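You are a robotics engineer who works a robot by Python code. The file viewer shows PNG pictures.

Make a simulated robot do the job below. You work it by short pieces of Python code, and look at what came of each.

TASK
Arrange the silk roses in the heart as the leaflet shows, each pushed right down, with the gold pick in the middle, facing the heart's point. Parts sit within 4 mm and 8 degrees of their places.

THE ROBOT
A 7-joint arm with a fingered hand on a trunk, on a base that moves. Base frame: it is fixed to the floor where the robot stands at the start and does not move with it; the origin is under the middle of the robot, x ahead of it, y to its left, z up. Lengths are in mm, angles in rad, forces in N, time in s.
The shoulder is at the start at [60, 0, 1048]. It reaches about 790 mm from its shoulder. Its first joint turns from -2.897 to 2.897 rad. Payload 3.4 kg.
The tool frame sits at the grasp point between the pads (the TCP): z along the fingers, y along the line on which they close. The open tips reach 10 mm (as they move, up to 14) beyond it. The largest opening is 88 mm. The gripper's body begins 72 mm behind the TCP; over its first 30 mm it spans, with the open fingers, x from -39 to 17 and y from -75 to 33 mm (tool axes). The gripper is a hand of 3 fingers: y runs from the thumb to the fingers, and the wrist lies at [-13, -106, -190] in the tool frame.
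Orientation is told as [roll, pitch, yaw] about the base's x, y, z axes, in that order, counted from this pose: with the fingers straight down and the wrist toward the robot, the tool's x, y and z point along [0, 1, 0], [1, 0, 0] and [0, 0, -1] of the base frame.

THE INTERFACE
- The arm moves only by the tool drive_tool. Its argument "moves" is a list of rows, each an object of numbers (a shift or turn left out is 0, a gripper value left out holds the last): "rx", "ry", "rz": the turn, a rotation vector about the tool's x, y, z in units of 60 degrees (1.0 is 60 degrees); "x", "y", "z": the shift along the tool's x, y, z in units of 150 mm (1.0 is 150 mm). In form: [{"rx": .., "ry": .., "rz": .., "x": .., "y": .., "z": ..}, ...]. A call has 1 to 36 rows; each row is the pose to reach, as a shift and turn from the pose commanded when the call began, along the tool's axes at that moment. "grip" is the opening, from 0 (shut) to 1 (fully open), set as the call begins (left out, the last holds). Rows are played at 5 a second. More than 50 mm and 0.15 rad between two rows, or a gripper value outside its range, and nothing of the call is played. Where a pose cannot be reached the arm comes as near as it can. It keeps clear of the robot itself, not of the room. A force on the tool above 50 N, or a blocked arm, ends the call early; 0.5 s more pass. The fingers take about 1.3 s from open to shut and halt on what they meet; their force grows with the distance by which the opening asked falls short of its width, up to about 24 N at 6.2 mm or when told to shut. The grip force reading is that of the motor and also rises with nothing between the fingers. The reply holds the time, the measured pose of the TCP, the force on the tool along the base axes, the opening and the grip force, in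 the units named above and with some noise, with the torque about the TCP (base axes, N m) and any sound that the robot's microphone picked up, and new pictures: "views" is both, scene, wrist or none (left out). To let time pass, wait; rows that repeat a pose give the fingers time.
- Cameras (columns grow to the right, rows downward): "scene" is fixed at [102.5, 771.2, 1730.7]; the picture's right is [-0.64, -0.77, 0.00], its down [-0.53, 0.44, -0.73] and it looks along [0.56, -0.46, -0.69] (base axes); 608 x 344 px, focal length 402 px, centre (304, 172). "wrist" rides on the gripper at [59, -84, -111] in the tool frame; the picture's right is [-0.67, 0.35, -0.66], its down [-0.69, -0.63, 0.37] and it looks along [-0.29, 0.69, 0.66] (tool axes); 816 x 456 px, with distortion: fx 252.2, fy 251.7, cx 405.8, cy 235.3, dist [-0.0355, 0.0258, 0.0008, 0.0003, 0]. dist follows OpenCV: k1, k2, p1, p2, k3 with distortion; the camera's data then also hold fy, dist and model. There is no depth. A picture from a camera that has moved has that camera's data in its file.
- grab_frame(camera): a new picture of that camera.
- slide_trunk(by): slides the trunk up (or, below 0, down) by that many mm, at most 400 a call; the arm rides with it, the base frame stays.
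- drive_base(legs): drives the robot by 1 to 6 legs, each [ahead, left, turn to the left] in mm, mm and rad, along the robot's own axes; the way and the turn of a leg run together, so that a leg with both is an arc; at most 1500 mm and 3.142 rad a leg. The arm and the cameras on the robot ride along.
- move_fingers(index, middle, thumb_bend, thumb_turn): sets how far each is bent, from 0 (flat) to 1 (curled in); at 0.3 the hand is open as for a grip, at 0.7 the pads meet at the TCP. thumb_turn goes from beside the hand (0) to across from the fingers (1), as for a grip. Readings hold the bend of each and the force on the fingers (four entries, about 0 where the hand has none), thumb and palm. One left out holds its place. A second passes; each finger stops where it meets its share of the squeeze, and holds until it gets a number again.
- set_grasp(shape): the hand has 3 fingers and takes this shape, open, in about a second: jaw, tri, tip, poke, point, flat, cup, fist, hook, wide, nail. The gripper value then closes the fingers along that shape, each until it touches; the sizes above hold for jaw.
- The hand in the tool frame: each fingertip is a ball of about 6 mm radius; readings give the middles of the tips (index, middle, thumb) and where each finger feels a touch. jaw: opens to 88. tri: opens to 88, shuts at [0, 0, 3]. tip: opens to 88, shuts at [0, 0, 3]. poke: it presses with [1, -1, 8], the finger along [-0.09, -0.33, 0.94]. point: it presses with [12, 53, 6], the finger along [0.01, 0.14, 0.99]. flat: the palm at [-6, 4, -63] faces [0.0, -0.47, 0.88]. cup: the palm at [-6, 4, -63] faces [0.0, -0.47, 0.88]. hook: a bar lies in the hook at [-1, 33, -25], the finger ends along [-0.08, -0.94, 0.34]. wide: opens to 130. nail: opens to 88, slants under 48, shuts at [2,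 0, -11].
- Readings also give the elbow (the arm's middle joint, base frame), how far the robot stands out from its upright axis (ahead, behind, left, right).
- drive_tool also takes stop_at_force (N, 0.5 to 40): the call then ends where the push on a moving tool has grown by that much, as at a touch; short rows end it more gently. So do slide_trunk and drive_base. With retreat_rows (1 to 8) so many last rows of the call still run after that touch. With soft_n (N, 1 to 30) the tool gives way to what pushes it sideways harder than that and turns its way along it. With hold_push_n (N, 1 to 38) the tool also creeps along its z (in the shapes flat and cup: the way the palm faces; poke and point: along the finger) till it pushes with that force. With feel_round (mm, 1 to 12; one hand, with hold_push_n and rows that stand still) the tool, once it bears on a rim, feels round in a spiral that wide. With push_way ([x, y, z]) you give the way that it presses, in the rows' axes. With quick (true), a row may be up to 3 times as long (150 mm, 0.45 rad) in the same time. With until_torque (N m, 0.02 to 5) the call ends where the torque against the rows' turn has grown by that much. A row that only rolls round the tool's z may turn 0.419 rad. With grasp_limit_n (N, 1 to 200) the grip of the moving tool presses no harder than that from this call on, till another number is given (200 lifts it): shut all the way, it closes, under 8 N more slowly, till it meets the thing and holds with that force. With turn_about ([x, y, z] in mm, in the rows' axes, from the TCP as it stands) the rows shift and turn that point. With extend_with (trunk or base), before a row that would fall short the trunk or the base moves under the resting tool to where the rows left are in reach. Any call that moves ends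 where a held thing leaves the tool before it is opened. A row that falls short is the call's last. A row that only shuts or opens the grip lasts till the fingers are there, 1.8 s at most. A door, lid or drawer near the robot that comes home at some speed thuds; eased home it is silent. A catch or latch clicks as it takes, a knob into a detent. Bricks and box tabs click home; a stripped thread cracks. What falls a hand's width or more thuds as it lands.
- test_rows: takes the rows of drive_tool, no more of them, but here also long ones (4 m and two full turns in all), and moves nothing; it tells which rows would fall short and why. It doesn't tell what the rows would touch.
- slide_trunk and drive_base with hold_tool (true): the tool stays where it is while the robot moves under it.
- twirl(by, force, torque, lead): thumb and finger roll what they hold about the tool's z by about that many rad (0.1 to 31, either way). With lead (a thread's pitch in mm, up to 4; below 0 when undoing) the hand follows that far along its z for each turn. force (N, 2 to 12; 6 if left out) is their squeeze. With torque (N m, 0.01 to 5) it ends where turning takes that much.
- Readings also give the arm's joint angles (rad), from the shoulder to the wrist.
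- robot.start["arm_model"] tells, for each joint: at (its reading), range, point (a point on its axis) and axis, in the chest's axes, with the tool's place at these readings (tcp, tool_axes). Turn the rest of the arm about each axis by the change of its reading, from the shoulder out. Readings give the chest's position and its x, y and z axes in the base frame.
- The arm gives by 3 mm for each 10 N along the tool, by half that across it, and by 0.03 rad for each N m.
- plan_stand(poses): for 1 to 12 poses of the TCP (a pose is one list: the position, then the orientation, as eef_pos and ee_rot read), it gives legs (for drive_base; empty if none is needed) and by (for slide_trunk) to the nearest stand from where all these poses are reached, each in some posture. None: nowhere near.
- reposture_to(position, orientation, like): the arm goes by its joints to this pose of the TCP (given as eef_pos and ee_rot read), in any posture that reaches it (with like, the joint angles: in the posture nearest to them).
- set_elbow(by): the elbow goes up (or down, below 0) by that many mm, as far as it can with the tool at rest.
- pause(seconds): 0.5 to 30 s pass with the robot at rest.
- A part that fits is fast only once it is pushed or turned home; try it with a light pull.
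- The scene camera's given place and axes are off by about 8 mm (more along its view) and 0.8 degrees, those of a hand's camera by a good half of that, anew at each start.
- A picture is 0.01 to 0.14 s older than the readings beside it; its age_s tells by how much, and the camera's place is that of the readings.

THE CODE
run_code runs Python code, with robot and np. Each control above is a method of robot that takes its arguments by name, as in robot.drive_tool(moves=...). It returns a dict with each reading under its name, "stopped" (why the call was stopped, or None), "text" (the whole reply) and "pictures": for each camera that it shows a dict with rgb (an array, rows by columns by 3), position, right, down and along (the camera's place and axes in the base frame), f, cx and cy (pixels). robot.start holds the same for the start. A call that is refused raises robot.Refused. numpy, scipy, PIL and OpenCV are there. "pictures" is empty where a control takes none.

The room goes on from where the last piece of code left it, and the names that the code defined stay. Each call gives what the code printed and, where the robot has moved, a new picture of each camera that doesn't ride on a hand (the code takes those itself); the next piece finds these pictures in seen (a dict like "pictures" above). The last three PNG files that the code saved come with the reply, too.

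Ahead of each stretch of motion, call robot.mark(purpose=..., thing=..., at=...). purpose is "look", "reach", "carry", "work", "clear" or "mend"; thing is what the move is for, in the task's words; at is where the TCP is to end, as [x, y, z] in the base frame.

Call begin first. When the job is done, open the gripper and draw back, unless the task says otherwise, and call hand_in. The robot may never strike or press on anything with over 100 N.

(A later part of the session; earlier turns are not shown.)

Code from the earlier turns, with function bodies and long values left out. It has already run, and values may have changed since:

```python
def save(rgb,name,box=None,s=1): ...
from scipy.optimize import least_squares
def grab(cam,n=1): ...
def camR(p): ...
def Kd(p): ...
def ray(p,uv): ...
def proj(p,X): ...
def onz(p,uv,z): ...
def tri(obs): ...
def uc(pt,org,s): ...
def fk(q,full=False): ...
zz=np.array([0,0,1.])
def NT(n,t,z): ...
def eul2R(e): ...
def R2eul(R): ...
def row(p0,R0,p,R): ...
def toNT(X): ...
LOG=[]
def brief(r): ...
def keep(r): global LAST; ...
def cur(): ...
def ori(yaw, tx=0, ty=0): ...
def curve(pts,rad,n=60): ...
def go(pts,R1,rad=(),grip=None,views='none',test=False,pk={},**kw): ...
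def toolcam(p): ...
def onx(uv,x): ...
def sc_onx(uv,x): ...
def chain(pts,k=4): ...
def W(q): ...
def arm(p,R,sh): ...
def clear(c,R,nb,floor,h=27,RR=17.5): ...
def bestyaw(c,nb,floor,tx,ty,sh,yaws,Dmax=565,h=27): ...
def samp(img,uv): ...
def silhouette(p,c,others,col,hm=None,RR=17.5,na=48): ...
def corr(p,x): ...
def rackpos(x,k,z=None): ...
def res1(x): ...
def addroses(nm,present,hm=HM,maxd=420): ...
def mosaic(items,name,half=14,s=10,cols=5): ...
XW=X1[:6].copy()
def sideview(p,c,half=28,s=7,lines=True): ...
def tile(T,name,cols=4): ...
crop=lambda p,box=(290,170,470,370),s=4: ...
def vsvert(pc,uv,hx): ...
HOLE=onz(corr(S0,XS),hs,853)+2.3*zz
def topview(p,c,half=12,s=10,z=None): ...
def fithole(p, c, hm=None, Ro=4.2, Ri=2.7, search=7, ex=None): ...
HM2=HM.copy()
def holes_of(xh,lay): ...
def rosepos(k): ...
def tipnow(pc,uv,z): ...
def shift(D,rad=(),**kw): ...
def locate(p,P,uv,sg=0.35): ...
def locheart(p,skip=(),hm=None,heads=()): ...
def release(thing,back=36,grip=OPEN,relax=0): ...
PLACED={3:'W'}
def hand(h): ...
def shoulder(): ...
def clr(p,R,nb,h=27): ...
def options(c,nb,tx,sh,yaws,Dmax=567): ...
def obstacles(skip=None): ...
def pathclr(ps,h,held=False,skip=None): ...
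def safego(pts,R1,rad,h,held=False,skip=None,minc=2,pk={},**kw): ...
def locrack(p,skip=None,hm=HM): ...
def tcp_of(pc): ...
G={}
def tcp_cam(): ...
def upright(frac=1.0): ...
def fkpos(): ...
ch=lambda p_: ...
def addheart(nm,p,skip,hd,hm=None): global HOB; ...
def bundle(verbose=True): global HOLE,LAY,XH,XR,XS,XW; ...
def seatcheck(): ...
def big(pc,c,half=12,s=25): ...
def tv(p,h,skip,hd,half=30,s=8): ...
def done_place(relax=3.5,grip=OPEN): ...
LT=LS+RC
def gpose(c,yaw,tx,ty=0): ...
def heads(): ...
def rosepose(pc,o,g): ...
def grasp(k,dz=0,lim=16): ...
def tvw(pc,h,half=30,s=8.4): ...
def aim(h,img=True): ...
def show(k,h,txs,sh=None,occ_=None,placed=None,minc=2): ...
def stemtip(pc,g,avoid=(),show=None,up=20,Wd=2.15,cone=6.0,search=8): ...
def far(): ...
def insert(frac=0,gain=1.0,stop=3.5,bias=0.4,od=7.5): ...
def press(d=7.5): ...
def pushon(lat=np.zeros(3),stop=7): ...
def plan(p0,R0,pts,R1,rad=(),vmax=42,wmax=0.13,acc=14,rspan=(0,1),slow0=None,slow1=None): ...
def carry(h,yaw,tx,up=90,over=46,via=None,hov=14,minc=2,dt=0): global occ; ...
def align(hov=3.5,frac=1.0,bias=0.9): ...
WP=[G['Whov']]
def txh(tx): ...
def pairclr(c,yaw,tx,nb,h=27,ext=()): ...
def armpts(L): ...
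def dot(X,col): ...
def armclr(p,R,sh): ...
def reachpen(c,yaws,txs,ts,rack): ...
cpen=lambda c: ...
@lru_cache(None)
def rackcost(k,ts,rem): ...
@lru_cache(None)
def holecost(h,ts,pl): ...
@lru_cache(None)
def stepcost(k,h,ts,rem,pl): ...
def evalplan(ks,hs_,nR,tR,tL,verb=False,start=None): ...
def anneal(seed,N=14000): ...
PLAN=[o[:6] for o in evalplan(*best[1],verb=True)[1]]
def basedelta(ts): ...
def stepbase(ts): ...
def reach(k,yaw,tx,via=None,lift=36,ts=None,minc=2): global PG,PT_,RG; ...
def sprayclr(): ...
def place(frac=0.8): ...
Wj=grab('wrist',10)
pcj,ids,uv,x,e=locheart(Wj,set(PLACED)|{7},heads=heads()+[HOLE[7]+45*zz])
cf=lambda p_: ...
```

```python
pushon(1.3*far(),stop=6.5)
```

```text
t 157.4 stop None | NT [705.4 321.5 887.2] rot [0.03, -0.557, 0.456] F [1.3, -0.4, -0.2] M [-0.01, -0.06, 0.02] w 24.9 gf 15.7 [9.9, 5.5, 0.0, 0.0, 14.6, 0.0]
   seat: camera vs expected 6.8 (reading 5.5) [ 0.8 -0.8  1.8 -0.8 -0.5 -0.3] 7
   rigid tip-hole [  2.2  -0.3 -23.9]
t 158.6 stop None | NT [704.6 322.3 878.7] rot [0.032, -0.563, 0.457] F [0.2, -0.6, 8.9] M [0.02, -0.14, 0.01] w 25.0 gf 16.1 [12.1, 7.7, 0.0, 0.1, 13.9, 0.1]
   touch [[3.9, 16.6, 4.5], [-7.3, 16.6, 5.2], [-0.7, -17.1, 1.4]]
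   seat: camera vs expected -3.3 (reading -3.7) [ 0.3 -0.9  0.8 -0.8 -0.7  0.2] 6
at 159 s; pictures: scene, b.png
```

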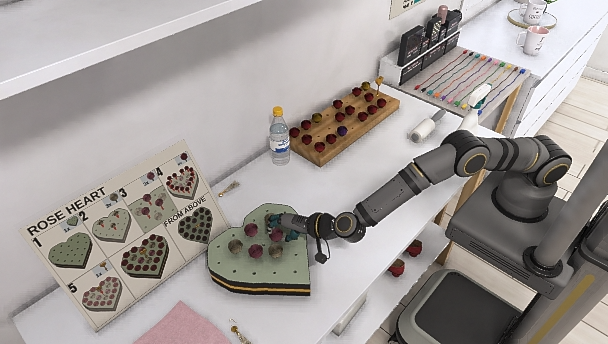

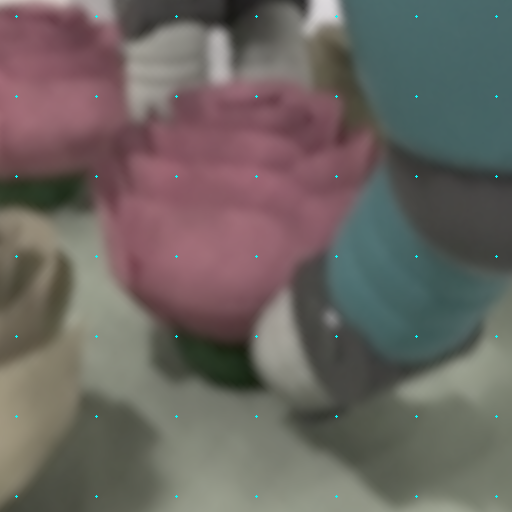

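```python
done_place(relax=4.5,grip=0.43)
ZSLIP=1.5
def rosepose(pc,o,g):
    pt,Rt=tcp_of(pc); v=g-pc['position']; h=np.cross(v,zz); h/=np.linalg.norm(h)
    P=g+o[1][0]*h+o[1][1]*zz; uv2=proj(pc,[P+14*(zz+h*o[1][2])])[0]; uv1=o[0]
    ft=np.array([L['fingertips'] for L in LOG[G['i0']:]]).mean(0); c0=G['c0']
    yc=0.7*(ft[:2,1].mean()+1.1+ft[2,1])/2+0.3*(-0.8)
    r1=ray(pc,uv1)[0]; nrm=np.cross(r1,ray(pc,uv2)[0]); nrm/=np.linalg.norm(nrm)
    def un(x): c=x[:3]; a=np.array([x[3],x[4],1.]); a/=np.linalg.norm(a); return c,a,c-LT*a
    def f(x):
        c,a,T=un(x); ct=Rt.T@(c-pt)
        return np.r_[np.cross(T-pc['position'],r1)/0.2,(a@nrm)/0.012,(ct[0]-(0.6*c0[0]-0.3))/1.0,(ct[1]-yc)/0.7,(ct[2]-c0[2]+ZSLIP)/0.6]
    s=least_squares(f,np.r_[g+LT*zz,0,0]); c,a,T=un(s.x)
    print('   centre(tool)',Rt.T@(c-pt),'at grasp',c0,'yc %.1f'%yc,'lean fwd/left',np.degrees([-a@np.cross(Rt[:,0],zz)*1,-a@Rt[:,0]]),'res',s.fun[3:])
    return c,a,T,pt,Rt
BIAS=0.3
def place(frac=0.9):
    align(frac=frac,bias=BIAS)
    e=(G['T']-HOLE[G['h']]-BIAS*far())[:2]; lean=np.degrees(np.arccos(G['a'][2]))
    assert np.linalg.norm(e)<2.6 and lean<3.8,'check'
    insert(frac=0.3,gain=0.85,stop=6.5,bias=BIAS,od=6.8)
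def fetch(i,ts=None,pre=None,**kw):
    k,h,_,tx,yr,yh=PLAN[i]
    tk=toNT(rosepos(k)); tp=toNT(cur()[0]); th=toNT(HOLE[h])
    vr=NT(min(820,0.5*(tk[0]+tp[0])-25),max(0.5*(tk[1]+tp[1]),tk[1]+150),965); vc=NT(min(820,0.5*(tk[0]+th[0])-25),max(0.5*(tk[1]+th[1]),tk[1]+150),982)
    reach(k,yr,tx,via=vr,ts=ts); grasp(k); carry(h,yh,tx+(4.5 if tx>=18 else 0 if pre is None else pre),via=vc,**kw)
fetch(1)
```

```text
t 160.2 stop None | NT [685.6 314.2 908.9] rot [0.031, -0.556, 0.457] F [0.5, -0.2, -0.2] M [-0.02, 0.01, -0.01] w 37.8 gf 0.1 [0.0, 0.0, 0.0, 0.0, 0.0, 0.0]
   after [ 0.3 -1.6  0.2 -0.5 -0.1  0.7] 6 0.22
rows 22 clear ((14.6, 22.0), 71, 534)
t 165.2 stop None | NT [ 933.  -402.6  892.4] rot [0.0, -0.257, -0.484] F [-0.4, 0.1, 0.6] M [-0.02, 0.01, -0.01] w 40.2 gf 0.0 [0.0, 0.1, 0.0, 0.0, 0.0, 0.0]
   q [0.24, 1.03, 0.07, 0.98, 2.16, -0.42, -2.0]
   loc [-0.9 -1.4 -0.1  0.8  0.7  1.1] 1.81 12 tcp err cam [ 0.8  0.7 -1.1] read [-0.  -0.5 -0.9] fk [ 0.6  0.1 -0.8] rot [ 4.5  2.8 -3.4] elbow [ 511.8 -273.  1150.6] spray 67
t 167.4 stop None | NT [ 939.2 -404.4  860.8] rot [0.001, -0.257, -0.49] F [-0.7, 0.0, 0.2] M [0.0, 0.01, -0.03] w 40.2 gf 0.1 [0.0, 0.0, 0.1, 0.1, 0.0, 0.1]
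t 168.4 stop None | NT [ 939.1 -404.2  860.8] rot [0.001, -0.257, -0.492] F [-0.9, -0.3, 0.0] M [0.02, 0.02, 0.0] w 31.0 gf 11.6 [6.5, 3.1, 0.0, 0.0, 10.7, 0.0]
   tips [[5.2, 20.3, 2.8], [-9.9, 20.0, 3.1], [0.0, -22.3, 1.7]]
   loc [-0.6  0.2  0.   0.3  0.5  0.1] 1.9 10 c0 [-1.8 -0.5  4. ] cam z loc/read 946.5 946.8 946.6 946.6
rows 25 clear ((13.3, 1.3), 57, 543)
t 174.7 stop None | NT [758.8 237.8 923.7] rot [-0.005, -0.264, 0.388] F [-0.4, 0.4, -0.6] M [-0.02, -0.02, 0.01] w 28.2 gf 15.3 [9.4, 5.3, 0.0, 0.1, 13.9, 0.0]
   q [-0.7, 0.94, 0.3, 1.09, 1.86, -0.67, -1.73]
   centre(tool) [-1.3 -0.7  2.5] at grasp [-1.8 -0.5  4. ] yc -0.7 lean fwd/left [ 5.5 -1.7] res [0.1 0.1 0.  0. ]
   heart loc [ 0.3 -0.1  1.1 -0.3  0.6  0.3] [0, 1, 4, 8] 0.17 cam z loc/read 1008.1 1008.4 
   fit [-1.1, 5.8, 0.02] res 4.3 | tip-hole [ 3.1 -4.7 14.6] | hole seen [ 0.1 -0.2  0. ]
at 175 s; pictures: scene, b.png, a.png
```

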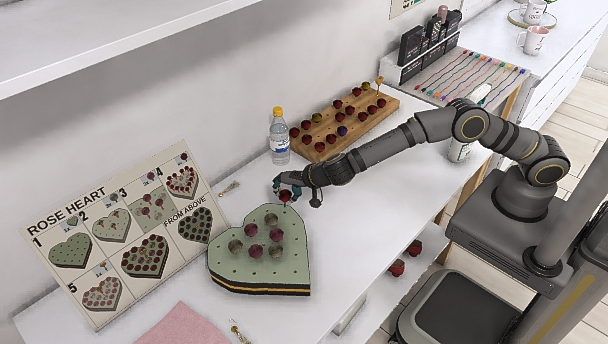

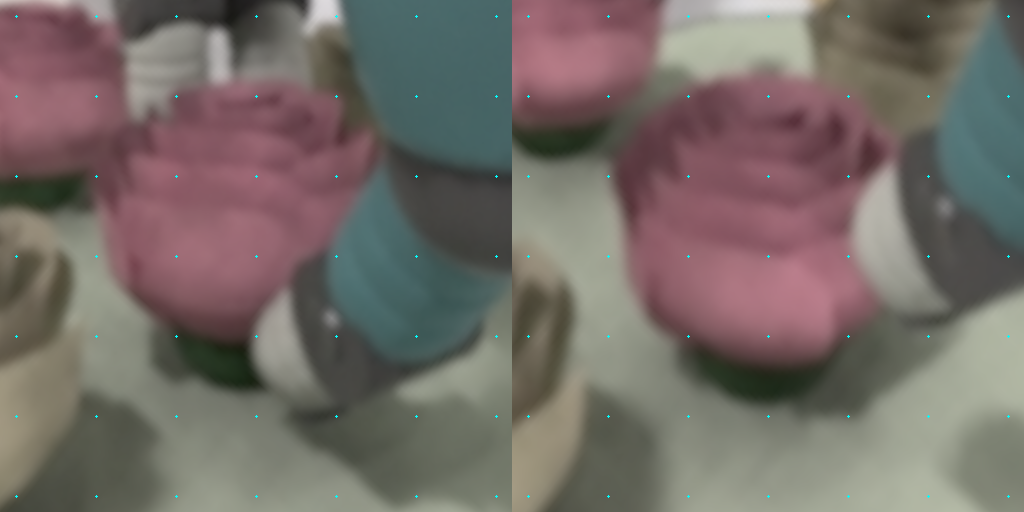

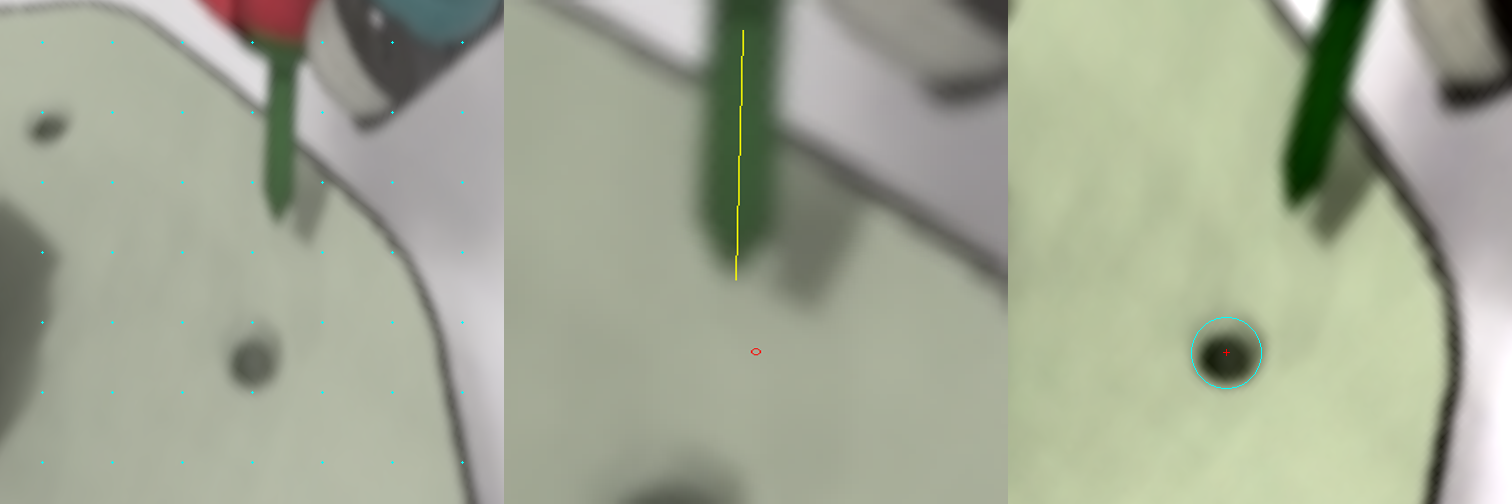

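```python
place()
```

```text
clearance at seat 26.1 open 27.2 D 537
t 175.9 stop None | NT [760.7 241.7 912.4] rot [0.031, -0.176, 0.382] F [0.2, 0.3, -0.1] M [-0.02, 0.0, 0.0] w 28.2 gf 15.7 [9.3, 5.5, 0.0, 0.0, 13.9, 0.0]
   centre(tool) [-1.7 -0.9  2.5] at grasp [-1.8 -0.5  4. ] yc -0.8 lean fwd/left [ 1.  -1.2] res [-0.2 -0.4 -0.1 -0. ]
   heart loc [ 1.1 -2.  -0.   0.5  0.3 -0. ] [0, 4, 8] 0.13 cam z loc/read 1008.6 1008.5 
   fit [-0.01, 0.28, 0.02] res 0.6 | tip-hole [0.2 1.  3.6] | hole seen [-0.  -0.1  0. ]
t 177.9 stop None | NT [761.9 242.4 883.9] rot [0.026, -0.169, 0.385] F [0.3, -0.5, 0.2] M [0.03, -0.02, 0.0] w 28.2 gf 15.6 [9.5, 5.6, 0.1, 0.1, 13.9, 0.1]
   seat: camera vs expected 6.7 (reading 6.0) [ 0.6 -0.9  0.4 -0.4  0.4  0.5] 3
   rigid tip-hole [  0.2   0.7 -24.4]
t 178.9 stop None | NT [760.6 240.2 877.1] rot [0.027, -0.173, 0.385] F [-2.7, -1.1, 8.6] M [-0.03, 0.03, 0.03] w 28.8 gf 16.1 [9.6, 5.3, 0.1, 0.0, 16.2, 0.1]
   touch [[4.2, 16.8, 1.9], [-7.7, 17.1, 2.4], [-0.3, -17.5, 3.5]]
   seat: camera vs expected -1.6 (reading -1.2) [ 0.5 -0.7 -0.4 -0.9  0.6  0.8] 3
at 179 s; pictures: scene, a.png, b.png
```

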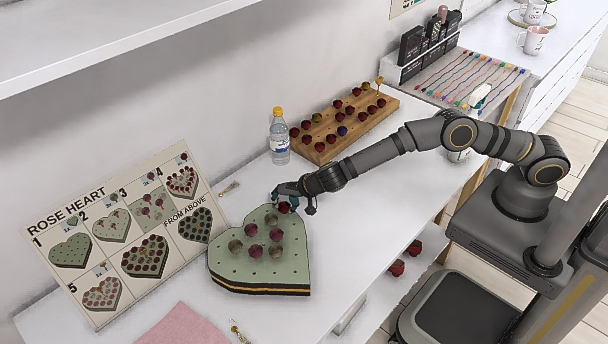

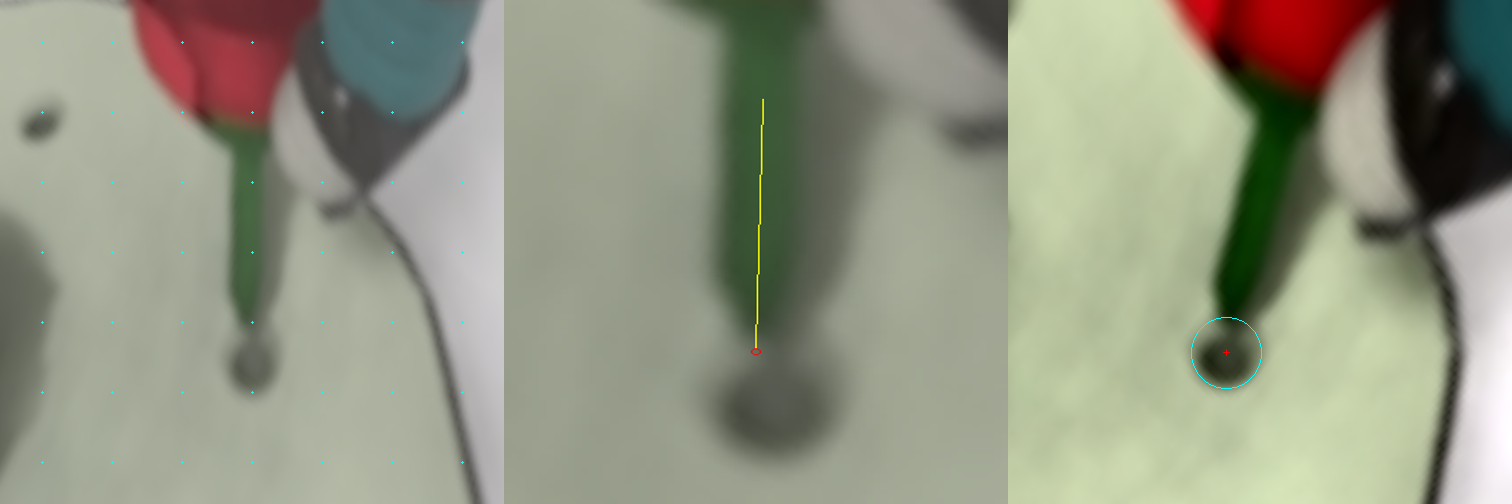

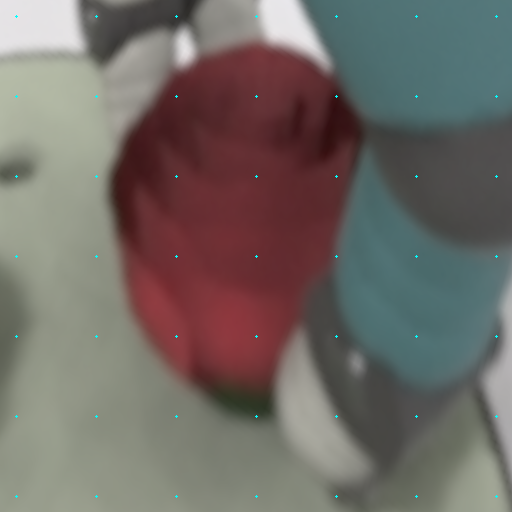

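```python
done_place(relax=4,grip=0.45)
fetch(2,pre=-2)
```

```text
t 180.6 stop None | NT [754.7 239.  909.5] rot [0.027, -0.171, 0.385] F [0.2, 0.5, 0.1] M [0.0, -0.04, -0.02] w 39.7 gf 0.0 [0.1, 0.1, 0.0, 0.0, 0.0, 0.0]
   after [ 0.2 -2.   0.8 -0.2  0.4  0.6] 3 0.15
rows 17 clear ((18.1, 0.0), 113, 533)
t 184.9 stop None | NT [ 936.1 -286.   895.9] rot [-0.001, -0.172, -0.224] F [0.0, 0.4, 1.0] M [-0.01, 0.01, -0.01] w 41.2 gf 0.2 [0.0, 0.0, 0.1, 0.1, 0.0, 0.0]
   q [0.22, 0.97, 0.27, 1.08, 2.18, -0.45, -2.2]
   loc [ 0.6 -1.2  1.1  1.3 -0.1  1. ] 2.42 20 tcp err cam [ 1.6 -0.1  1.3] read [ 1.2 -1.   2. ] fk [ 0.9 -0.4  1.6] rot [ 1.6  1.8 -1.8] elbow [ 505.  -256.4 1166.3] spray 97
t 186.3 stop None | NT [ 940.1 -285.9  860.9] rot [-0.001, -0.172, -0.224] F [-1.2, 0.4, 0.0] M [-0.02, 0.04, 0.0] w 41.2 gf 0.1 [0.0, 0.0, 0.0, 0.0, 0.0, 0.0]
t 187.5 stop None | NT [ 939.9 -285.9  860.9] rot [-0.001, -0.172, -0.224] F [-0.2, 0.2, -0.5] M [0.01, 0.01, -0.02] w 30.7 gf 9.6 [4.5, 1.8, 0.1, 0.0, 6.6, 0.0]
   tips [[5.8, 18.9, 3.1], [-9.3, 19.3, 2.8], [0.2, -24.2, 1.8]]
   loc [-1.1 -1.   1.2 -0.4  0.8  0.3] 1.52 12 c0 [-1.5 -1.5  2.8] cam z loc/read 954.8 954.4 955.6 955.6
rows 23 clear ((10.8, 0.0), 103, 531)
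t 193.1 stop None | NT [713.2 255.  921.7] rot [0.003, -0.142, 0.645] F [0.6, -0.5, -0.4] M [-0.02, 0.0, 0.01] w 27.2 gf 16.0 [9.8, 4.9, 0.0, 0.0, 14.6, 0.0]
   q [-0.57, 0.9, 0.52, 1.18, 1.96, -0.6, -2.06]
   centre(tool) [-0.5 -1.4  1.3] at grasp [-1.5 -1.5  2.8] yc -1.7 lean fwd/left [ 1.1 -0.2] res [0.5 0.7 0.3 0. ]
   heart loc [ 1.2 -1.7  0.5  0.9 -0.1 -1.2] [4, 8, 15, 16, 17, 18] 0.14 cam z loc/read 1019.3 1019.6 
   fit [-1.99, 3.33, -0.0] res 0.9 | tip-hole [ 1.   0.9 13.7] | hole seen [-0.1  0.   0. ]
at 193 s; pictures: scene, b.png, a.png
```

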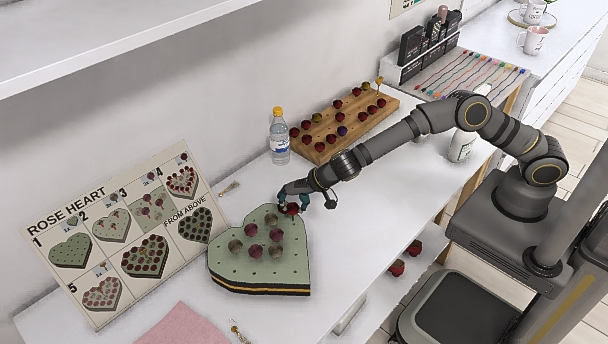

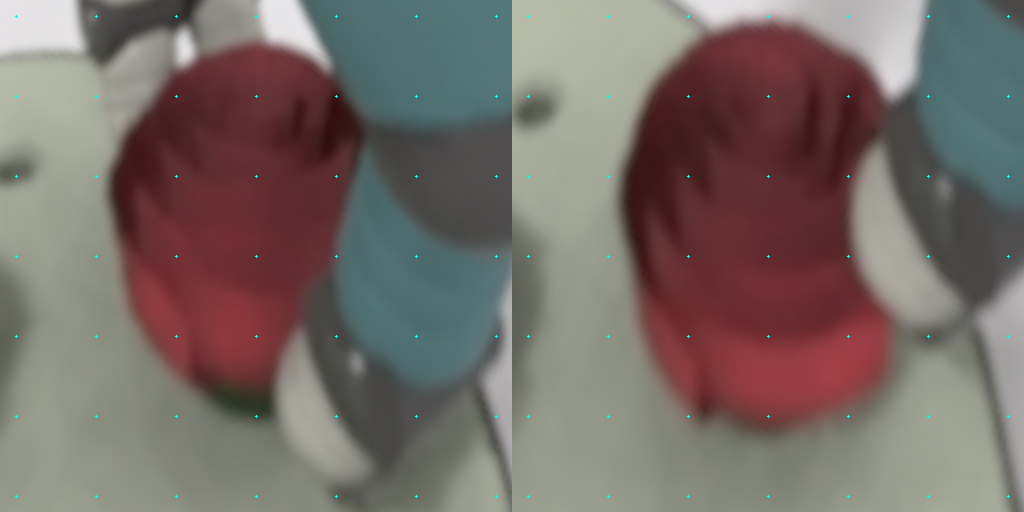

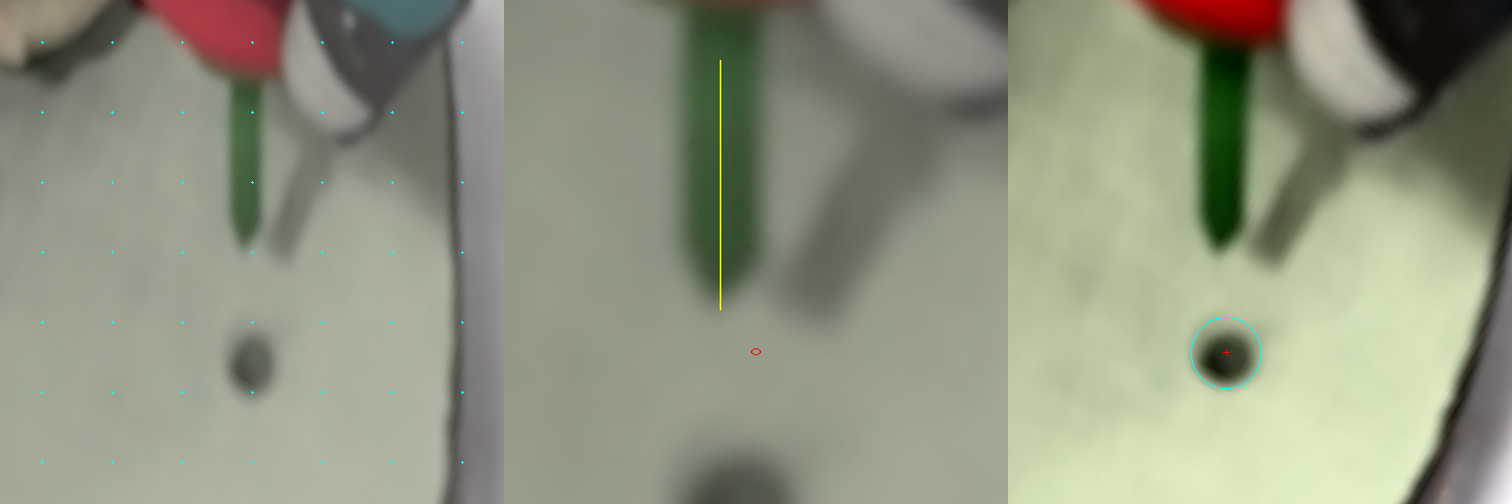

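```python
place()
```

```text
clearance at seat 6.5 open 5.4 D 513
t 194.2 stop None | NT [714.6 253.2 910.3] rot [-0.004, -0.132, 0.647] F [-0.2, -0.3, 0.0] M [0.01, -0.02, 0.02] w 27.2 gf 15.7 [10.0, 5.0, 0.1, 0.1, 14.7, 0.0]
   centre(tool) [-0.7 -1.5  1.3] at grasp [-1.5 -1.5  2.8] yc -1.6 lean fwd/left [ 0.7 -0.2] res [0.4 0.5 0.2 0. ]
   heart loc [ 0.3 -1.4  0.5 -0.3  0.4  0.4] [8, 14, 15, 16, 17] 0.09 cam z loc/read 1010.1 1008.8 
   fit [-0.07, 0.47, -0.0] res 0.8 | tip-hole [ 2.  -0.5  3.3] | hole seen [0.2 0.2 0. ]
t 196.1 stop None | NT [711.5 254.  883. ] rot [0.002, -0.119, 0.646] F [-0.1, 0.3, -0.5] M [0.01, 0.0, -0.02] w 27.2 gf 16.1 [9.9, 4.8, 0.0, 0.1, 14.6, 0.0]
   seat: camera vs expected 7.4 (reading 6.8) [ 1.1  0.7  0.4 -1.1 -0.4 -1.3] 6
   rigid tip-hole [  0.4  -0.2 -24.4]
t 197.2 stop None | NT [711.9 254.  875.2] rot [0.007, -0.126, 0.645] F [-0.7, -2.8, 11.5] M [0.0, 0.02, -0.03] w 27.5 gf 16.3 [10.1, 5.6, 0.0, 0.0, 16.9, 0.0]
   touch [[3.7, 15.6, 2.9], [-7.7, 15.1, 2.5], [-0.2, -18.7, 1.7]]
   seat: camera vs expected -0.4 (reading -1.4) [ 1.2 -1.5 -0.2 -0.6 -0.7 -1.3] 6
at 197 s; pictures: scene, a.png, b.png
```

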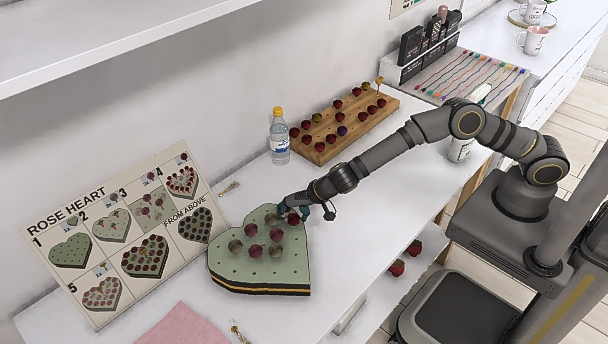

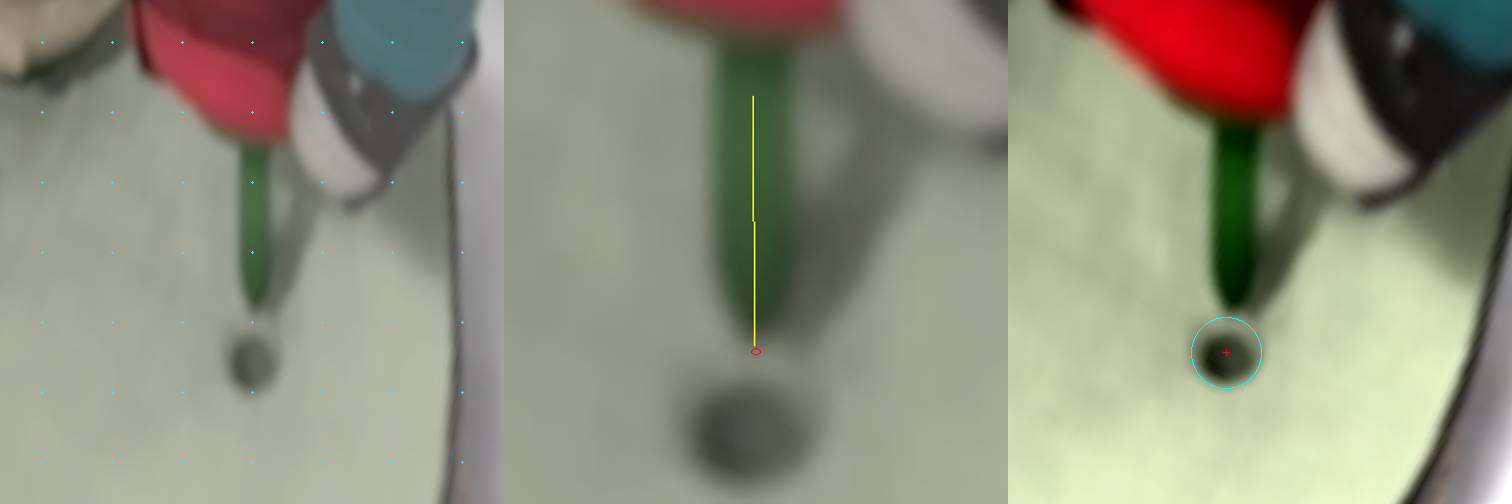

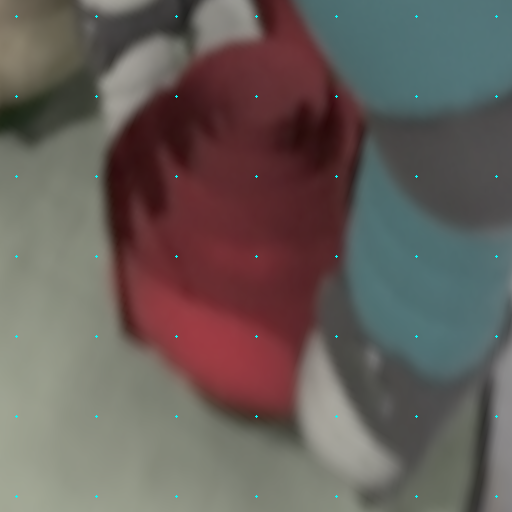

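```python
done_place(relax=4,grip=0.43)
def vias(i):
    k,h=PLAN[i][:2]; tk=toNT(rosepos(k)); tp=toNT(cur()[0]); th=toNT(HOLE[h])
    return NT(min(820,0.5*(tk[0]+tp[0])-25),max(0.5*(tk[1]+tp[1]),tk[1]+150),965),NT(min(820,0.5*(tk[0]+th[0])-25),max(0.5*(tk[1]+th[1]),tk[1]+150),982)
reach((2,6),-27,31,via=vias(3)[0]); WP.append(G['Whov'])
print(armclr(PG,RG,shoulder()),arm(PG,RG,shoulder())[0],armclr(*cur(),shoulder()))
save(G['Whov']['rgb'],'a.png',None,1.3)
```

```text
t 198.9 stop None | NT [707.1 252.1 909.2] rot [0.003, -0.12, 0.645] F [0.7, -0.3, -0.3] M [0.0, -0.02, -0.01] w 38.3 gf 0.0 [0.0, 0.1, 0.0, 0.0, 0.0, 0.0]
   after [ 0.5 -0.5  0.3  0.8 -0.5 -0.5] 7 0.14
rows 21 clear ((17.9, 0.0), 55, 543)
t 204.2 stop None | NT [ 986.3 -398.4  891.6] rot [0.003, -0.539, -0.347] F [-0.2, 1.2, 0.2] M [-0.02, -0.02, -0.02] w 40.8 gf 0.0 [0.0, 0.0, 0.0, 0.0, 0.1, 0.0]
   q [0.13, 1.18, -0.14, 0.87, 1.3, -0.21, -1.05]
   loc [-0.9 -1.2  0.9  1.4 -0.2 -0.2] 0.73 8 tcp err cam [ 5.   0.7 -0.9] read [ 3.8 -0.4 -0.2] fk [4.6 1.3 0.3] rot [-1.5  4.  -1.6] elbow [ 527.8 -255.2 1115.6] spray 62
38.29447630229136 562.5960372845532 53.15642987360539
at 204 s; pictures: scene, b.png, a.png
```

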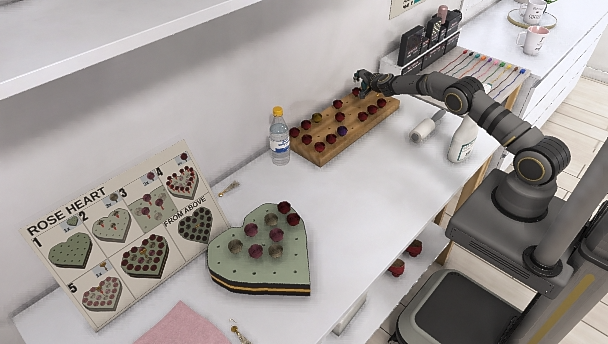

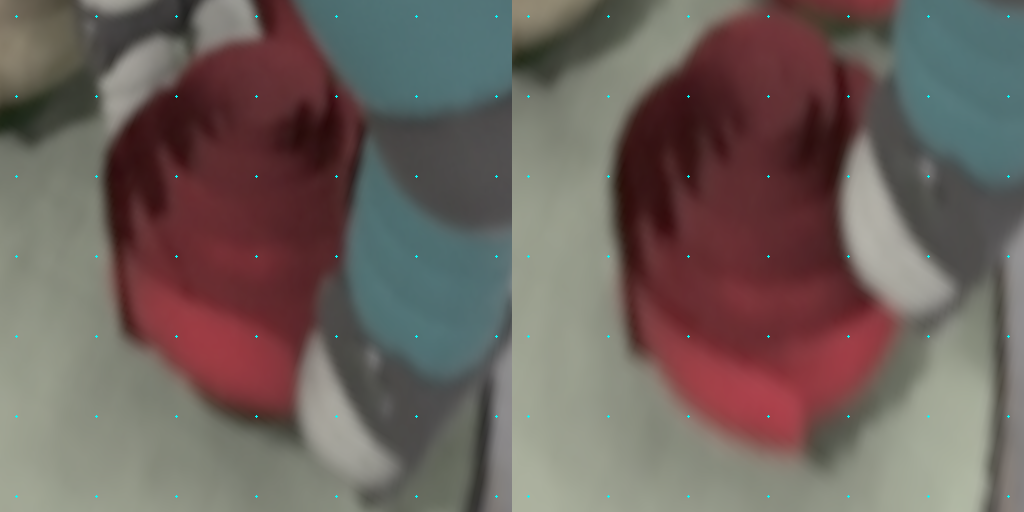

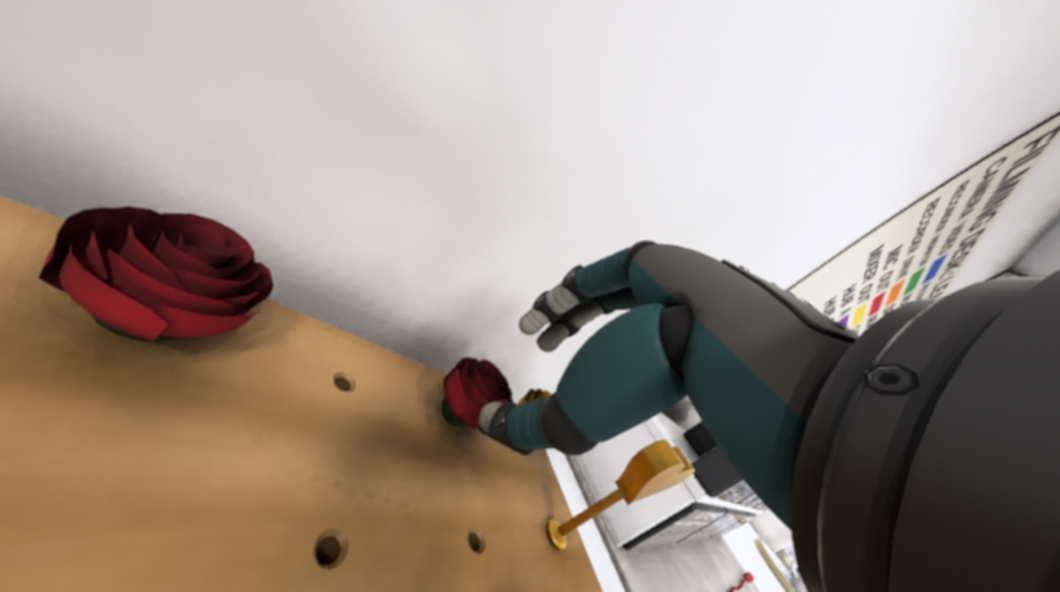

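```python
def setslip():
    global ZSLIP; ZSLIP=float(np.clip(0.6+0.5*(G['c0'][2]-2.8),0.5,1.6))
vc=vias(3)[1]
grasp((2,6)); setslip(); print('spray',sprayclr()); WP.append(G['W'])
carry(14,20,34.5,via=vc)
```

```text
t 205.5 stop None | NT [ 996.7 -404.3  862.5] rot [0.003, -0.539, -0.345] F [-0.4, -0.5, 0.7] M [-0.02, 0.0, -0.01] w 40.8 gf 0.1 [0.0, 0.1, 0.1, 0.0, 0.0, 0.0]
t 206.7 stop None | NT [ 996.9 -404.4  862.5] rot [0.004, -0.539, -0.347] F [1.7, -0.1, 0.5] M [-0.02, -0.03, 0.0] w 29.2 gf 16.1 [8.8, 3.6, 0.0, 0.1, 12.3, 0.0]
   tips [[4.9, 19.0, 3.3], [-9.5, 19.8, 2.5], [0.0, -21.3, 2.1]]
   loc [-0.2 -1.3 -0.5  0.2 -0.2  0.1] 0.07 4 c0 [-2.1 -0.4  6.9] cam z loc/read 914.5 915.0 914.4 914.5
spray 44.33873609511497
rows 28 clear ((21.4, 0.0), 39, 561)
t 213.4 stop None | NT [629.4 320.3 923. ] rot [-0.005, -0.602, 0.475] F [-0.7, 0.2, 0.1] M [-0.01, -0.04, -0.04] w 26.4 gf 16.5 [10.3, 5.5, 0.0, 0.1, 14.5, 0.1]
   q [-0.91, 0.94, 0.46, 1.35, 1.14, -1.02, -1.03]
   centre(tool) [-1.1 -0.5  5.3] at grasp [-2.1 -0.4  6.9] yc -0.6 lean fwd/left [-0.8 -0.5] res [0.3 0.5 0.1 0.1]
   heart loc [-0.1 -0.5  0.4  0.2 -0.4 -0.1] [14, 15, 16, 17, 18, 19] 0.16 cam z loc/read 966.0 966.3 
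   fit [1.47, -1.81, -0.02] res 0.9 | tip-hole [-5.1 -3.  11.8] | hole seen [0.  0.1 0. ]
at 213 s; pictures: scene, a.png
```

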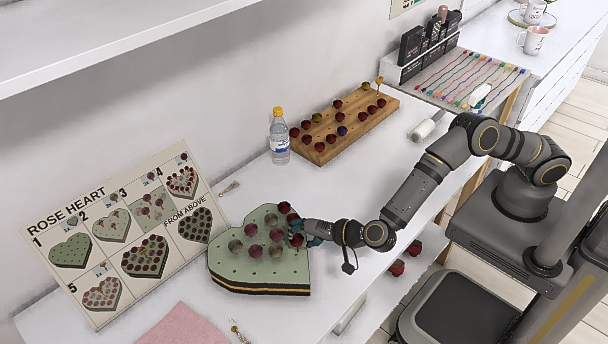

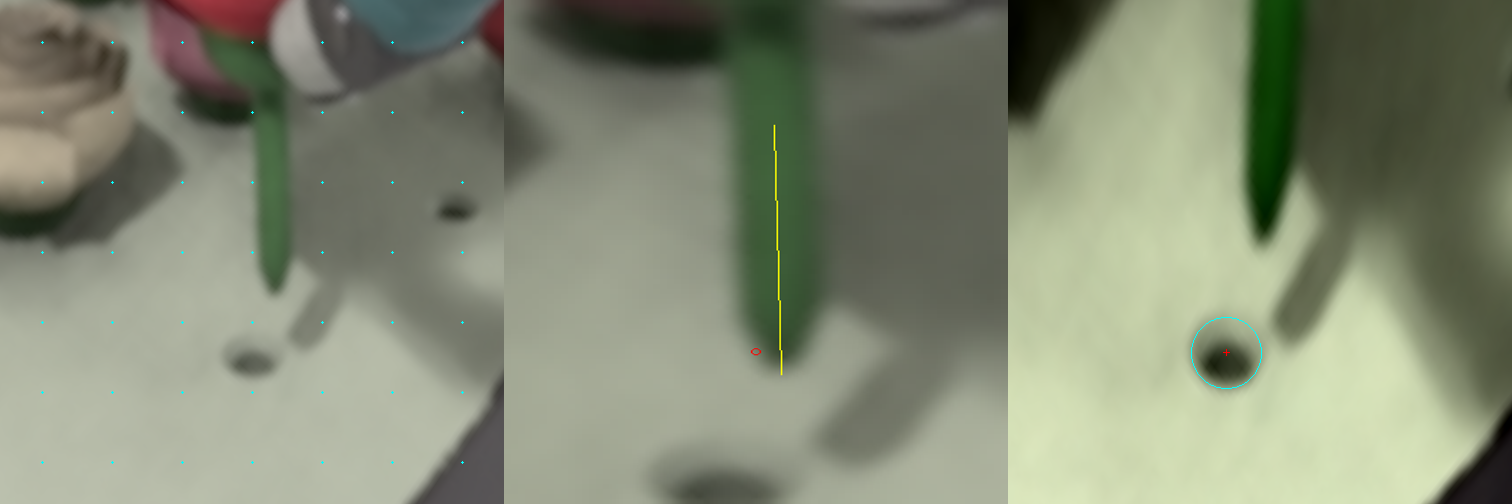

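```python
BIAS=0.5
place()
```

```text
clearance at seat 12.5 open 11.3 D 496
t 214.5 stop None | NT [634.1 321.8 915.5] rot [0.008, -0.611, 0.468] F [0.1, -0.8, -0.4] M [0.01, -0.01, 0.01] w 26.4 gf 15.6 [10.2, 5.5, 0.0, 0.0, 14.5, 0.0]
   centre(tool) [-0.9 -0.5  5.3] at grasp [-2.1 -0.4  6.9] yc -0.6 lean fwd/left [-0.6 -0.9] res [0.5 0.7 0.2 0.1]
   heart loc [ 1.  -0.4  1.3 -0.2  0.3  0.4] [8, 15, 16, 17, 18, 19] 0.19 cam z loc/read 957.7 958.2 
   fit [0.17, -0.07, -0.02] res 0.9 | tip-hole [ 0.6 -0.6  3.7] | hole seen [ 0.2 -0.1  0. ]
t 216.3 stop None | NT [633.9 322.6 885.6] rot [0.013, -0.617, 0.465] F [-0.4, 0.5, -0.5] M [0.0, 0.0, 0.0] w 25.9 gf 16.1 [10.2, 4.7, 0.1, 0.1, 13.9, 0.0]
   seat: camera vs expected 5.9 (reading 5.0) [ 1.  -1.4  0.5  0.5  0.  -0.1] 3
   rigid tip-hole [  0.4  -0.1 -24.2]
t 217.3 stop None | NT [633.3 322.9 879.5] rot [0.015, -0.624, 0.464] F [-1.4, -0.3, 8.9] M [0.01, -0.07, 0.01] w 26.0 gf 15.9 [13.3, 7.0, 0.0, 0.1, 13.8, 0.0]
   touch [[4.2, 16.6, 3.6], [-7.0, 17.0, 4.6], [-0.6, -16.1, 2.1]]
   seat: camera vs expected -2.1 (reading -2.0) [ 1.9 -1.6  0.5  0.3  0.4  0.1] 1
at 217 s; pictures: scene, a.png, b.png
```

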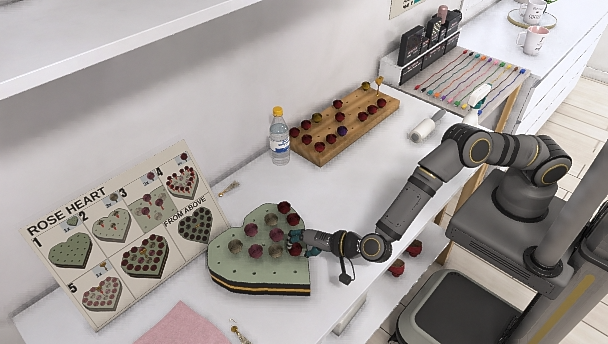

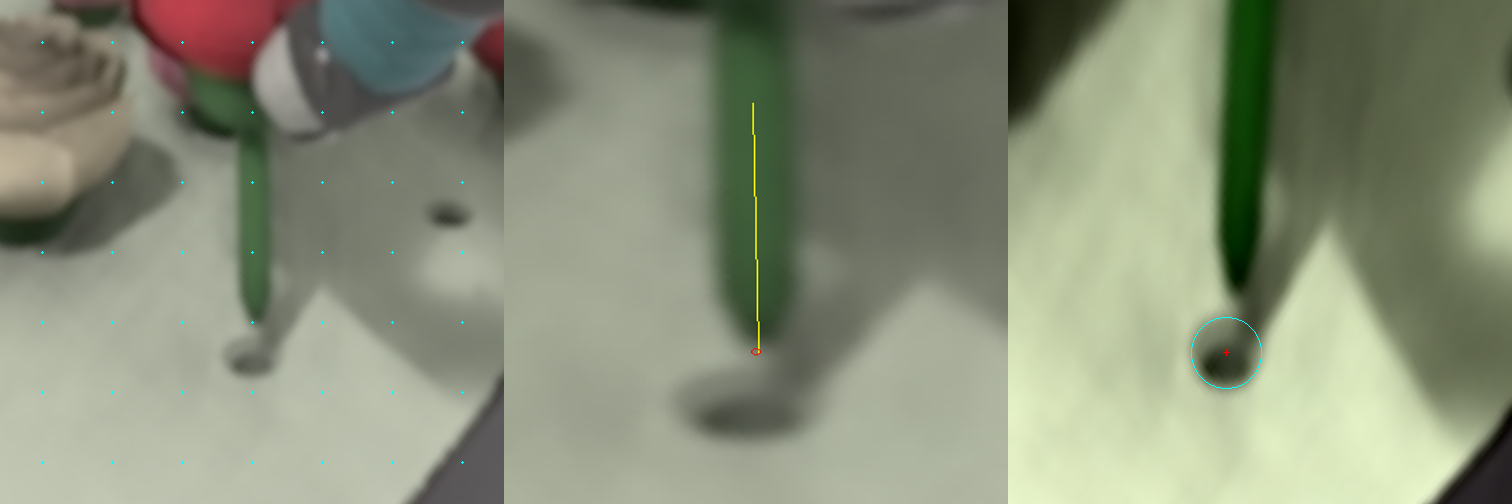

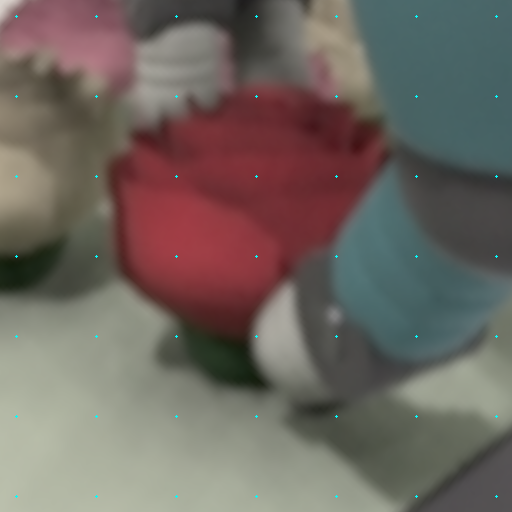

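```python
def locheart(p,skip=(),hm=None,heads=()):
    pc=corr(p,XW); ids=[];uv=[]
    for i in range(20):
        if i in skip: continue
        v=HOLE[i]-pc['position']; v/=np.linalg.norm(v)
        if any(np.linalg.norm(np.cross(c-pc['position'],v))<25 and (c-HOLE[i])@v<8 for c in heads): continue
        o=fithole(pc,HOLE[i],HM2 if hm is None else hm,search=4)
        if o and o[2]<0.06 and o[3]+o[4]>0.4 and np.linalg.norm(o[1]-HOLE[i])<6: ids.append(i); uv.append(o[0])
    if not ids: return pc,ids,uv,np.zeros(6),0.
    pc,x,e=locate(p,HOLE[ids],np.array(uv)); return pc,ids,uv,x,e
PRE={0:0,5:-1,10:-3,15:-5.5,20:3,24:5.5,28:4.5,31:4,34:3}
def fetch(i,ts=None,**kw):
    k,h,_,tx,yr,yh=PLAN[i]; vr,vc=vias(i)
    reach(k,yr,tx,via=vr,ts=ts); grasp(k); setslip(); carry(h,yh,tx+PRE[tx],via=vc,**kw)
    global BIAS; BIAS=0.5 if tx>=20 else 0.2
done_place(relax=4.5,grip=0.41)
fetch(4)
```

```text
t 219.0 stop None | NT [614.3 314.1 908.6] rot [0.013, -0.617, 0.467] F [0.0, 0.2, -0.2] M [0.01, -0.03, 0.01] w 36.3 gf 0.0 [0.1, 0.0, 0.0, 0.0, 0.0, 0.0]
   after [ 0.2  0.3  1.5 -1.  -0.1 -0.6] 4 0.19
rows 21 clear ((19.6, 18.7), 105, 542)
t 224.4 stop None | NT [ 987.4 -280.6  892. ] rot [-0.001, -0.423, -0.218] F [-0.2, 0.2, -0.4] M [0.05, -0.02, -0.01] w 40.0 gf 0.1 [0.0, 0.0, 0.1, 0.0, 0.0, 0.1]
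   q [0.1, 1.12, 0.13, 0.92, 1.64, -0.33, -1.6]
   loc [-0.7 -1.   0.6  1.8  0.1 -0.3] 0.75 14 tcp err cam [ 2.7  2.6 -1.3] read [ 1.2  1.3 -0.6] fk [ 1.4  2.5 -0.8] rot [-3.3  3.3 -6.8] elbow [ 527.3 -234.5 1129.7] spray 96
t 225.7 stop None | NT [ 998.9 -288.4  862.8] rot [-0.001, -0.423, -0.218] F [0.4, 0.0, -0.4] M [-0.01, -0.02, -0.01] w 40.0 gf 0.2 [0.1, 0.0, 0.1, 0.0, 0.1, 0.0]
t 226.7 stop None | NT [ 999.4 -288.4  862.8] rot [-0.002, -0.424, -0.218] F [0.5, -0.3, -0.3] M [0.03, -0.04, 0.03] w 30.9 gf 15.5 [8.0, 3.3, 0.0, 0.0, 11.3, 0.0]
   tips [[5.3, 19.1, 2.8], [-9.0, 20.2, 3.3], [0.6, -21.7, 2.3]]
   loc [-0.8 -0.7 -0.3  0.5  0.1  0.7] 0.56 17 c0 [-1.  -1.5  4.4] cam z loc/read 928.2 927.7 929.1 929.0
rows 27 clear ((24.5, 23.3), 89, 556)
t 233.2 stop None | NT [599.9 362.  926.8] rot [0.005, -0.519, 0.469] F [0.4, 0.0, -0.2] M [0.02, 0.0, -0.01] w 27.6 gf 16.3 [9.7, 4.8, 0.0, 0.1, 14.0, 0.0]
   q [-1.01, 1.04, 0.49, 1.1, 1.32, -1.03, -1.25]
   centre(tool) [-0.2 -0.5  3.1] at grasp [-1.  -1.5  4.4] yc -0.7 lean fwd/left [-0.8  2.1] res [0.5 0.7 0.2 0.1]
   heart loc [ 0.5 -0.2  1.3 -0.2  0.8 -0. ] [15, 16, 17, 18, 19] 0.09 cam z loc/read 982.0 981.4 
   fit [-0.51, -2.93, 0.03] res 1.0 | tip-hole [-2.8  3.  18. ] | hole seen [-0.  -0.1  0. ]
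at 233 s; pictures: scene, b.png, a.png
```

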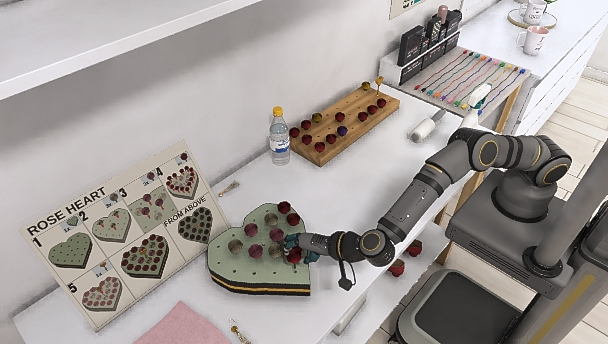

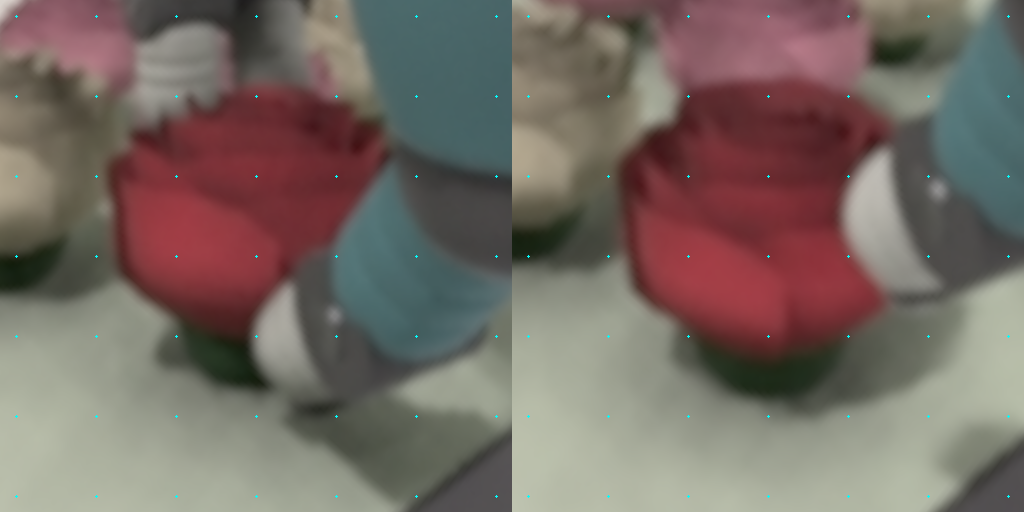

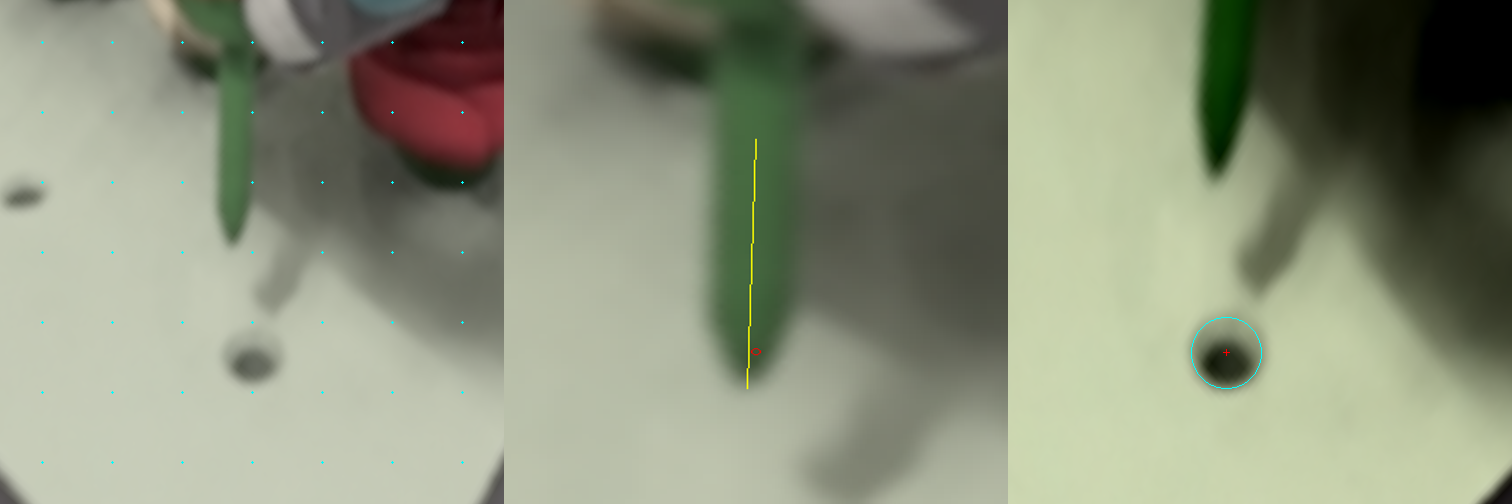

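```python
place()
```

```text
clearance at seat 17.7 open 18.4 D 528
t 234.3 stop None | NT [600.6 360.4 913.9] rot [-0.04, -0.525, 0.492] F [-0.8, -0.1, -0.2] M [0.0, 0.02, 0.03] w 27.6 gf 16.2 [9.8, 5.6, 0.0, 0.1, 14.4, 0.0]
   centre(tool) [-0.3 -0.4  3.1] at grasp [-1.  -1.5  4.4] yc -0.5 lean fwd/left [-0.7  1.3] res [0.4 0.6 0.2 0.1]
   heart loc [ 1.7  0.   0.6 -0.4  0.8 -0.1] [15, 16, 17, 18] 0.13 cam z loc/read 965.4 965.3 
   fit [0.74, 0.2, -0.02] res 0.9 | tip-hole [-0.3 -2.   4.6] | hole seen [-0.5 -0.5  0. ]
t 236.4 stop None | NT [600.8 362.4 883.8] rot [-0.039, -0.532, 0.491] F [-1.6, 0.5, 1.6] M [-0.02, 0.06, -0.01] w 27.6 gf 15.6 [9.2, 5.5, 0.0, 0.0, 14.6, 0.1]
   seat: camera vs expected 5.7 (reading 4.8) [ 1.1  0.2  0.1 -0.1  0.5 -0.1] 1
   rigid tip-hole [ -0.1   0.4 -24.5]
t 237.3 stop None | NT [600.1 362.5 877.5] rot [-0.037, -0.538, 0.489] F [-2.3, 0.7, 9.4] M [0.05, -0.04, 0.02] w 27.9 gf 16.8 [12.8, 6.9, 0.0, 0.0, 13.8, 0.0]
   touch [[4.8, 17.6, 4.3], [-7.7, 15.8, 4.2], [-1.2, -16.7, 2.2]]
   seat: camera vs expected -1.3 (reading -2.2) [ 1.1 -0.4  0.1  0.3  0.5  0. ] 1
at 237 s; pictures: scene, a.png, b.png
```

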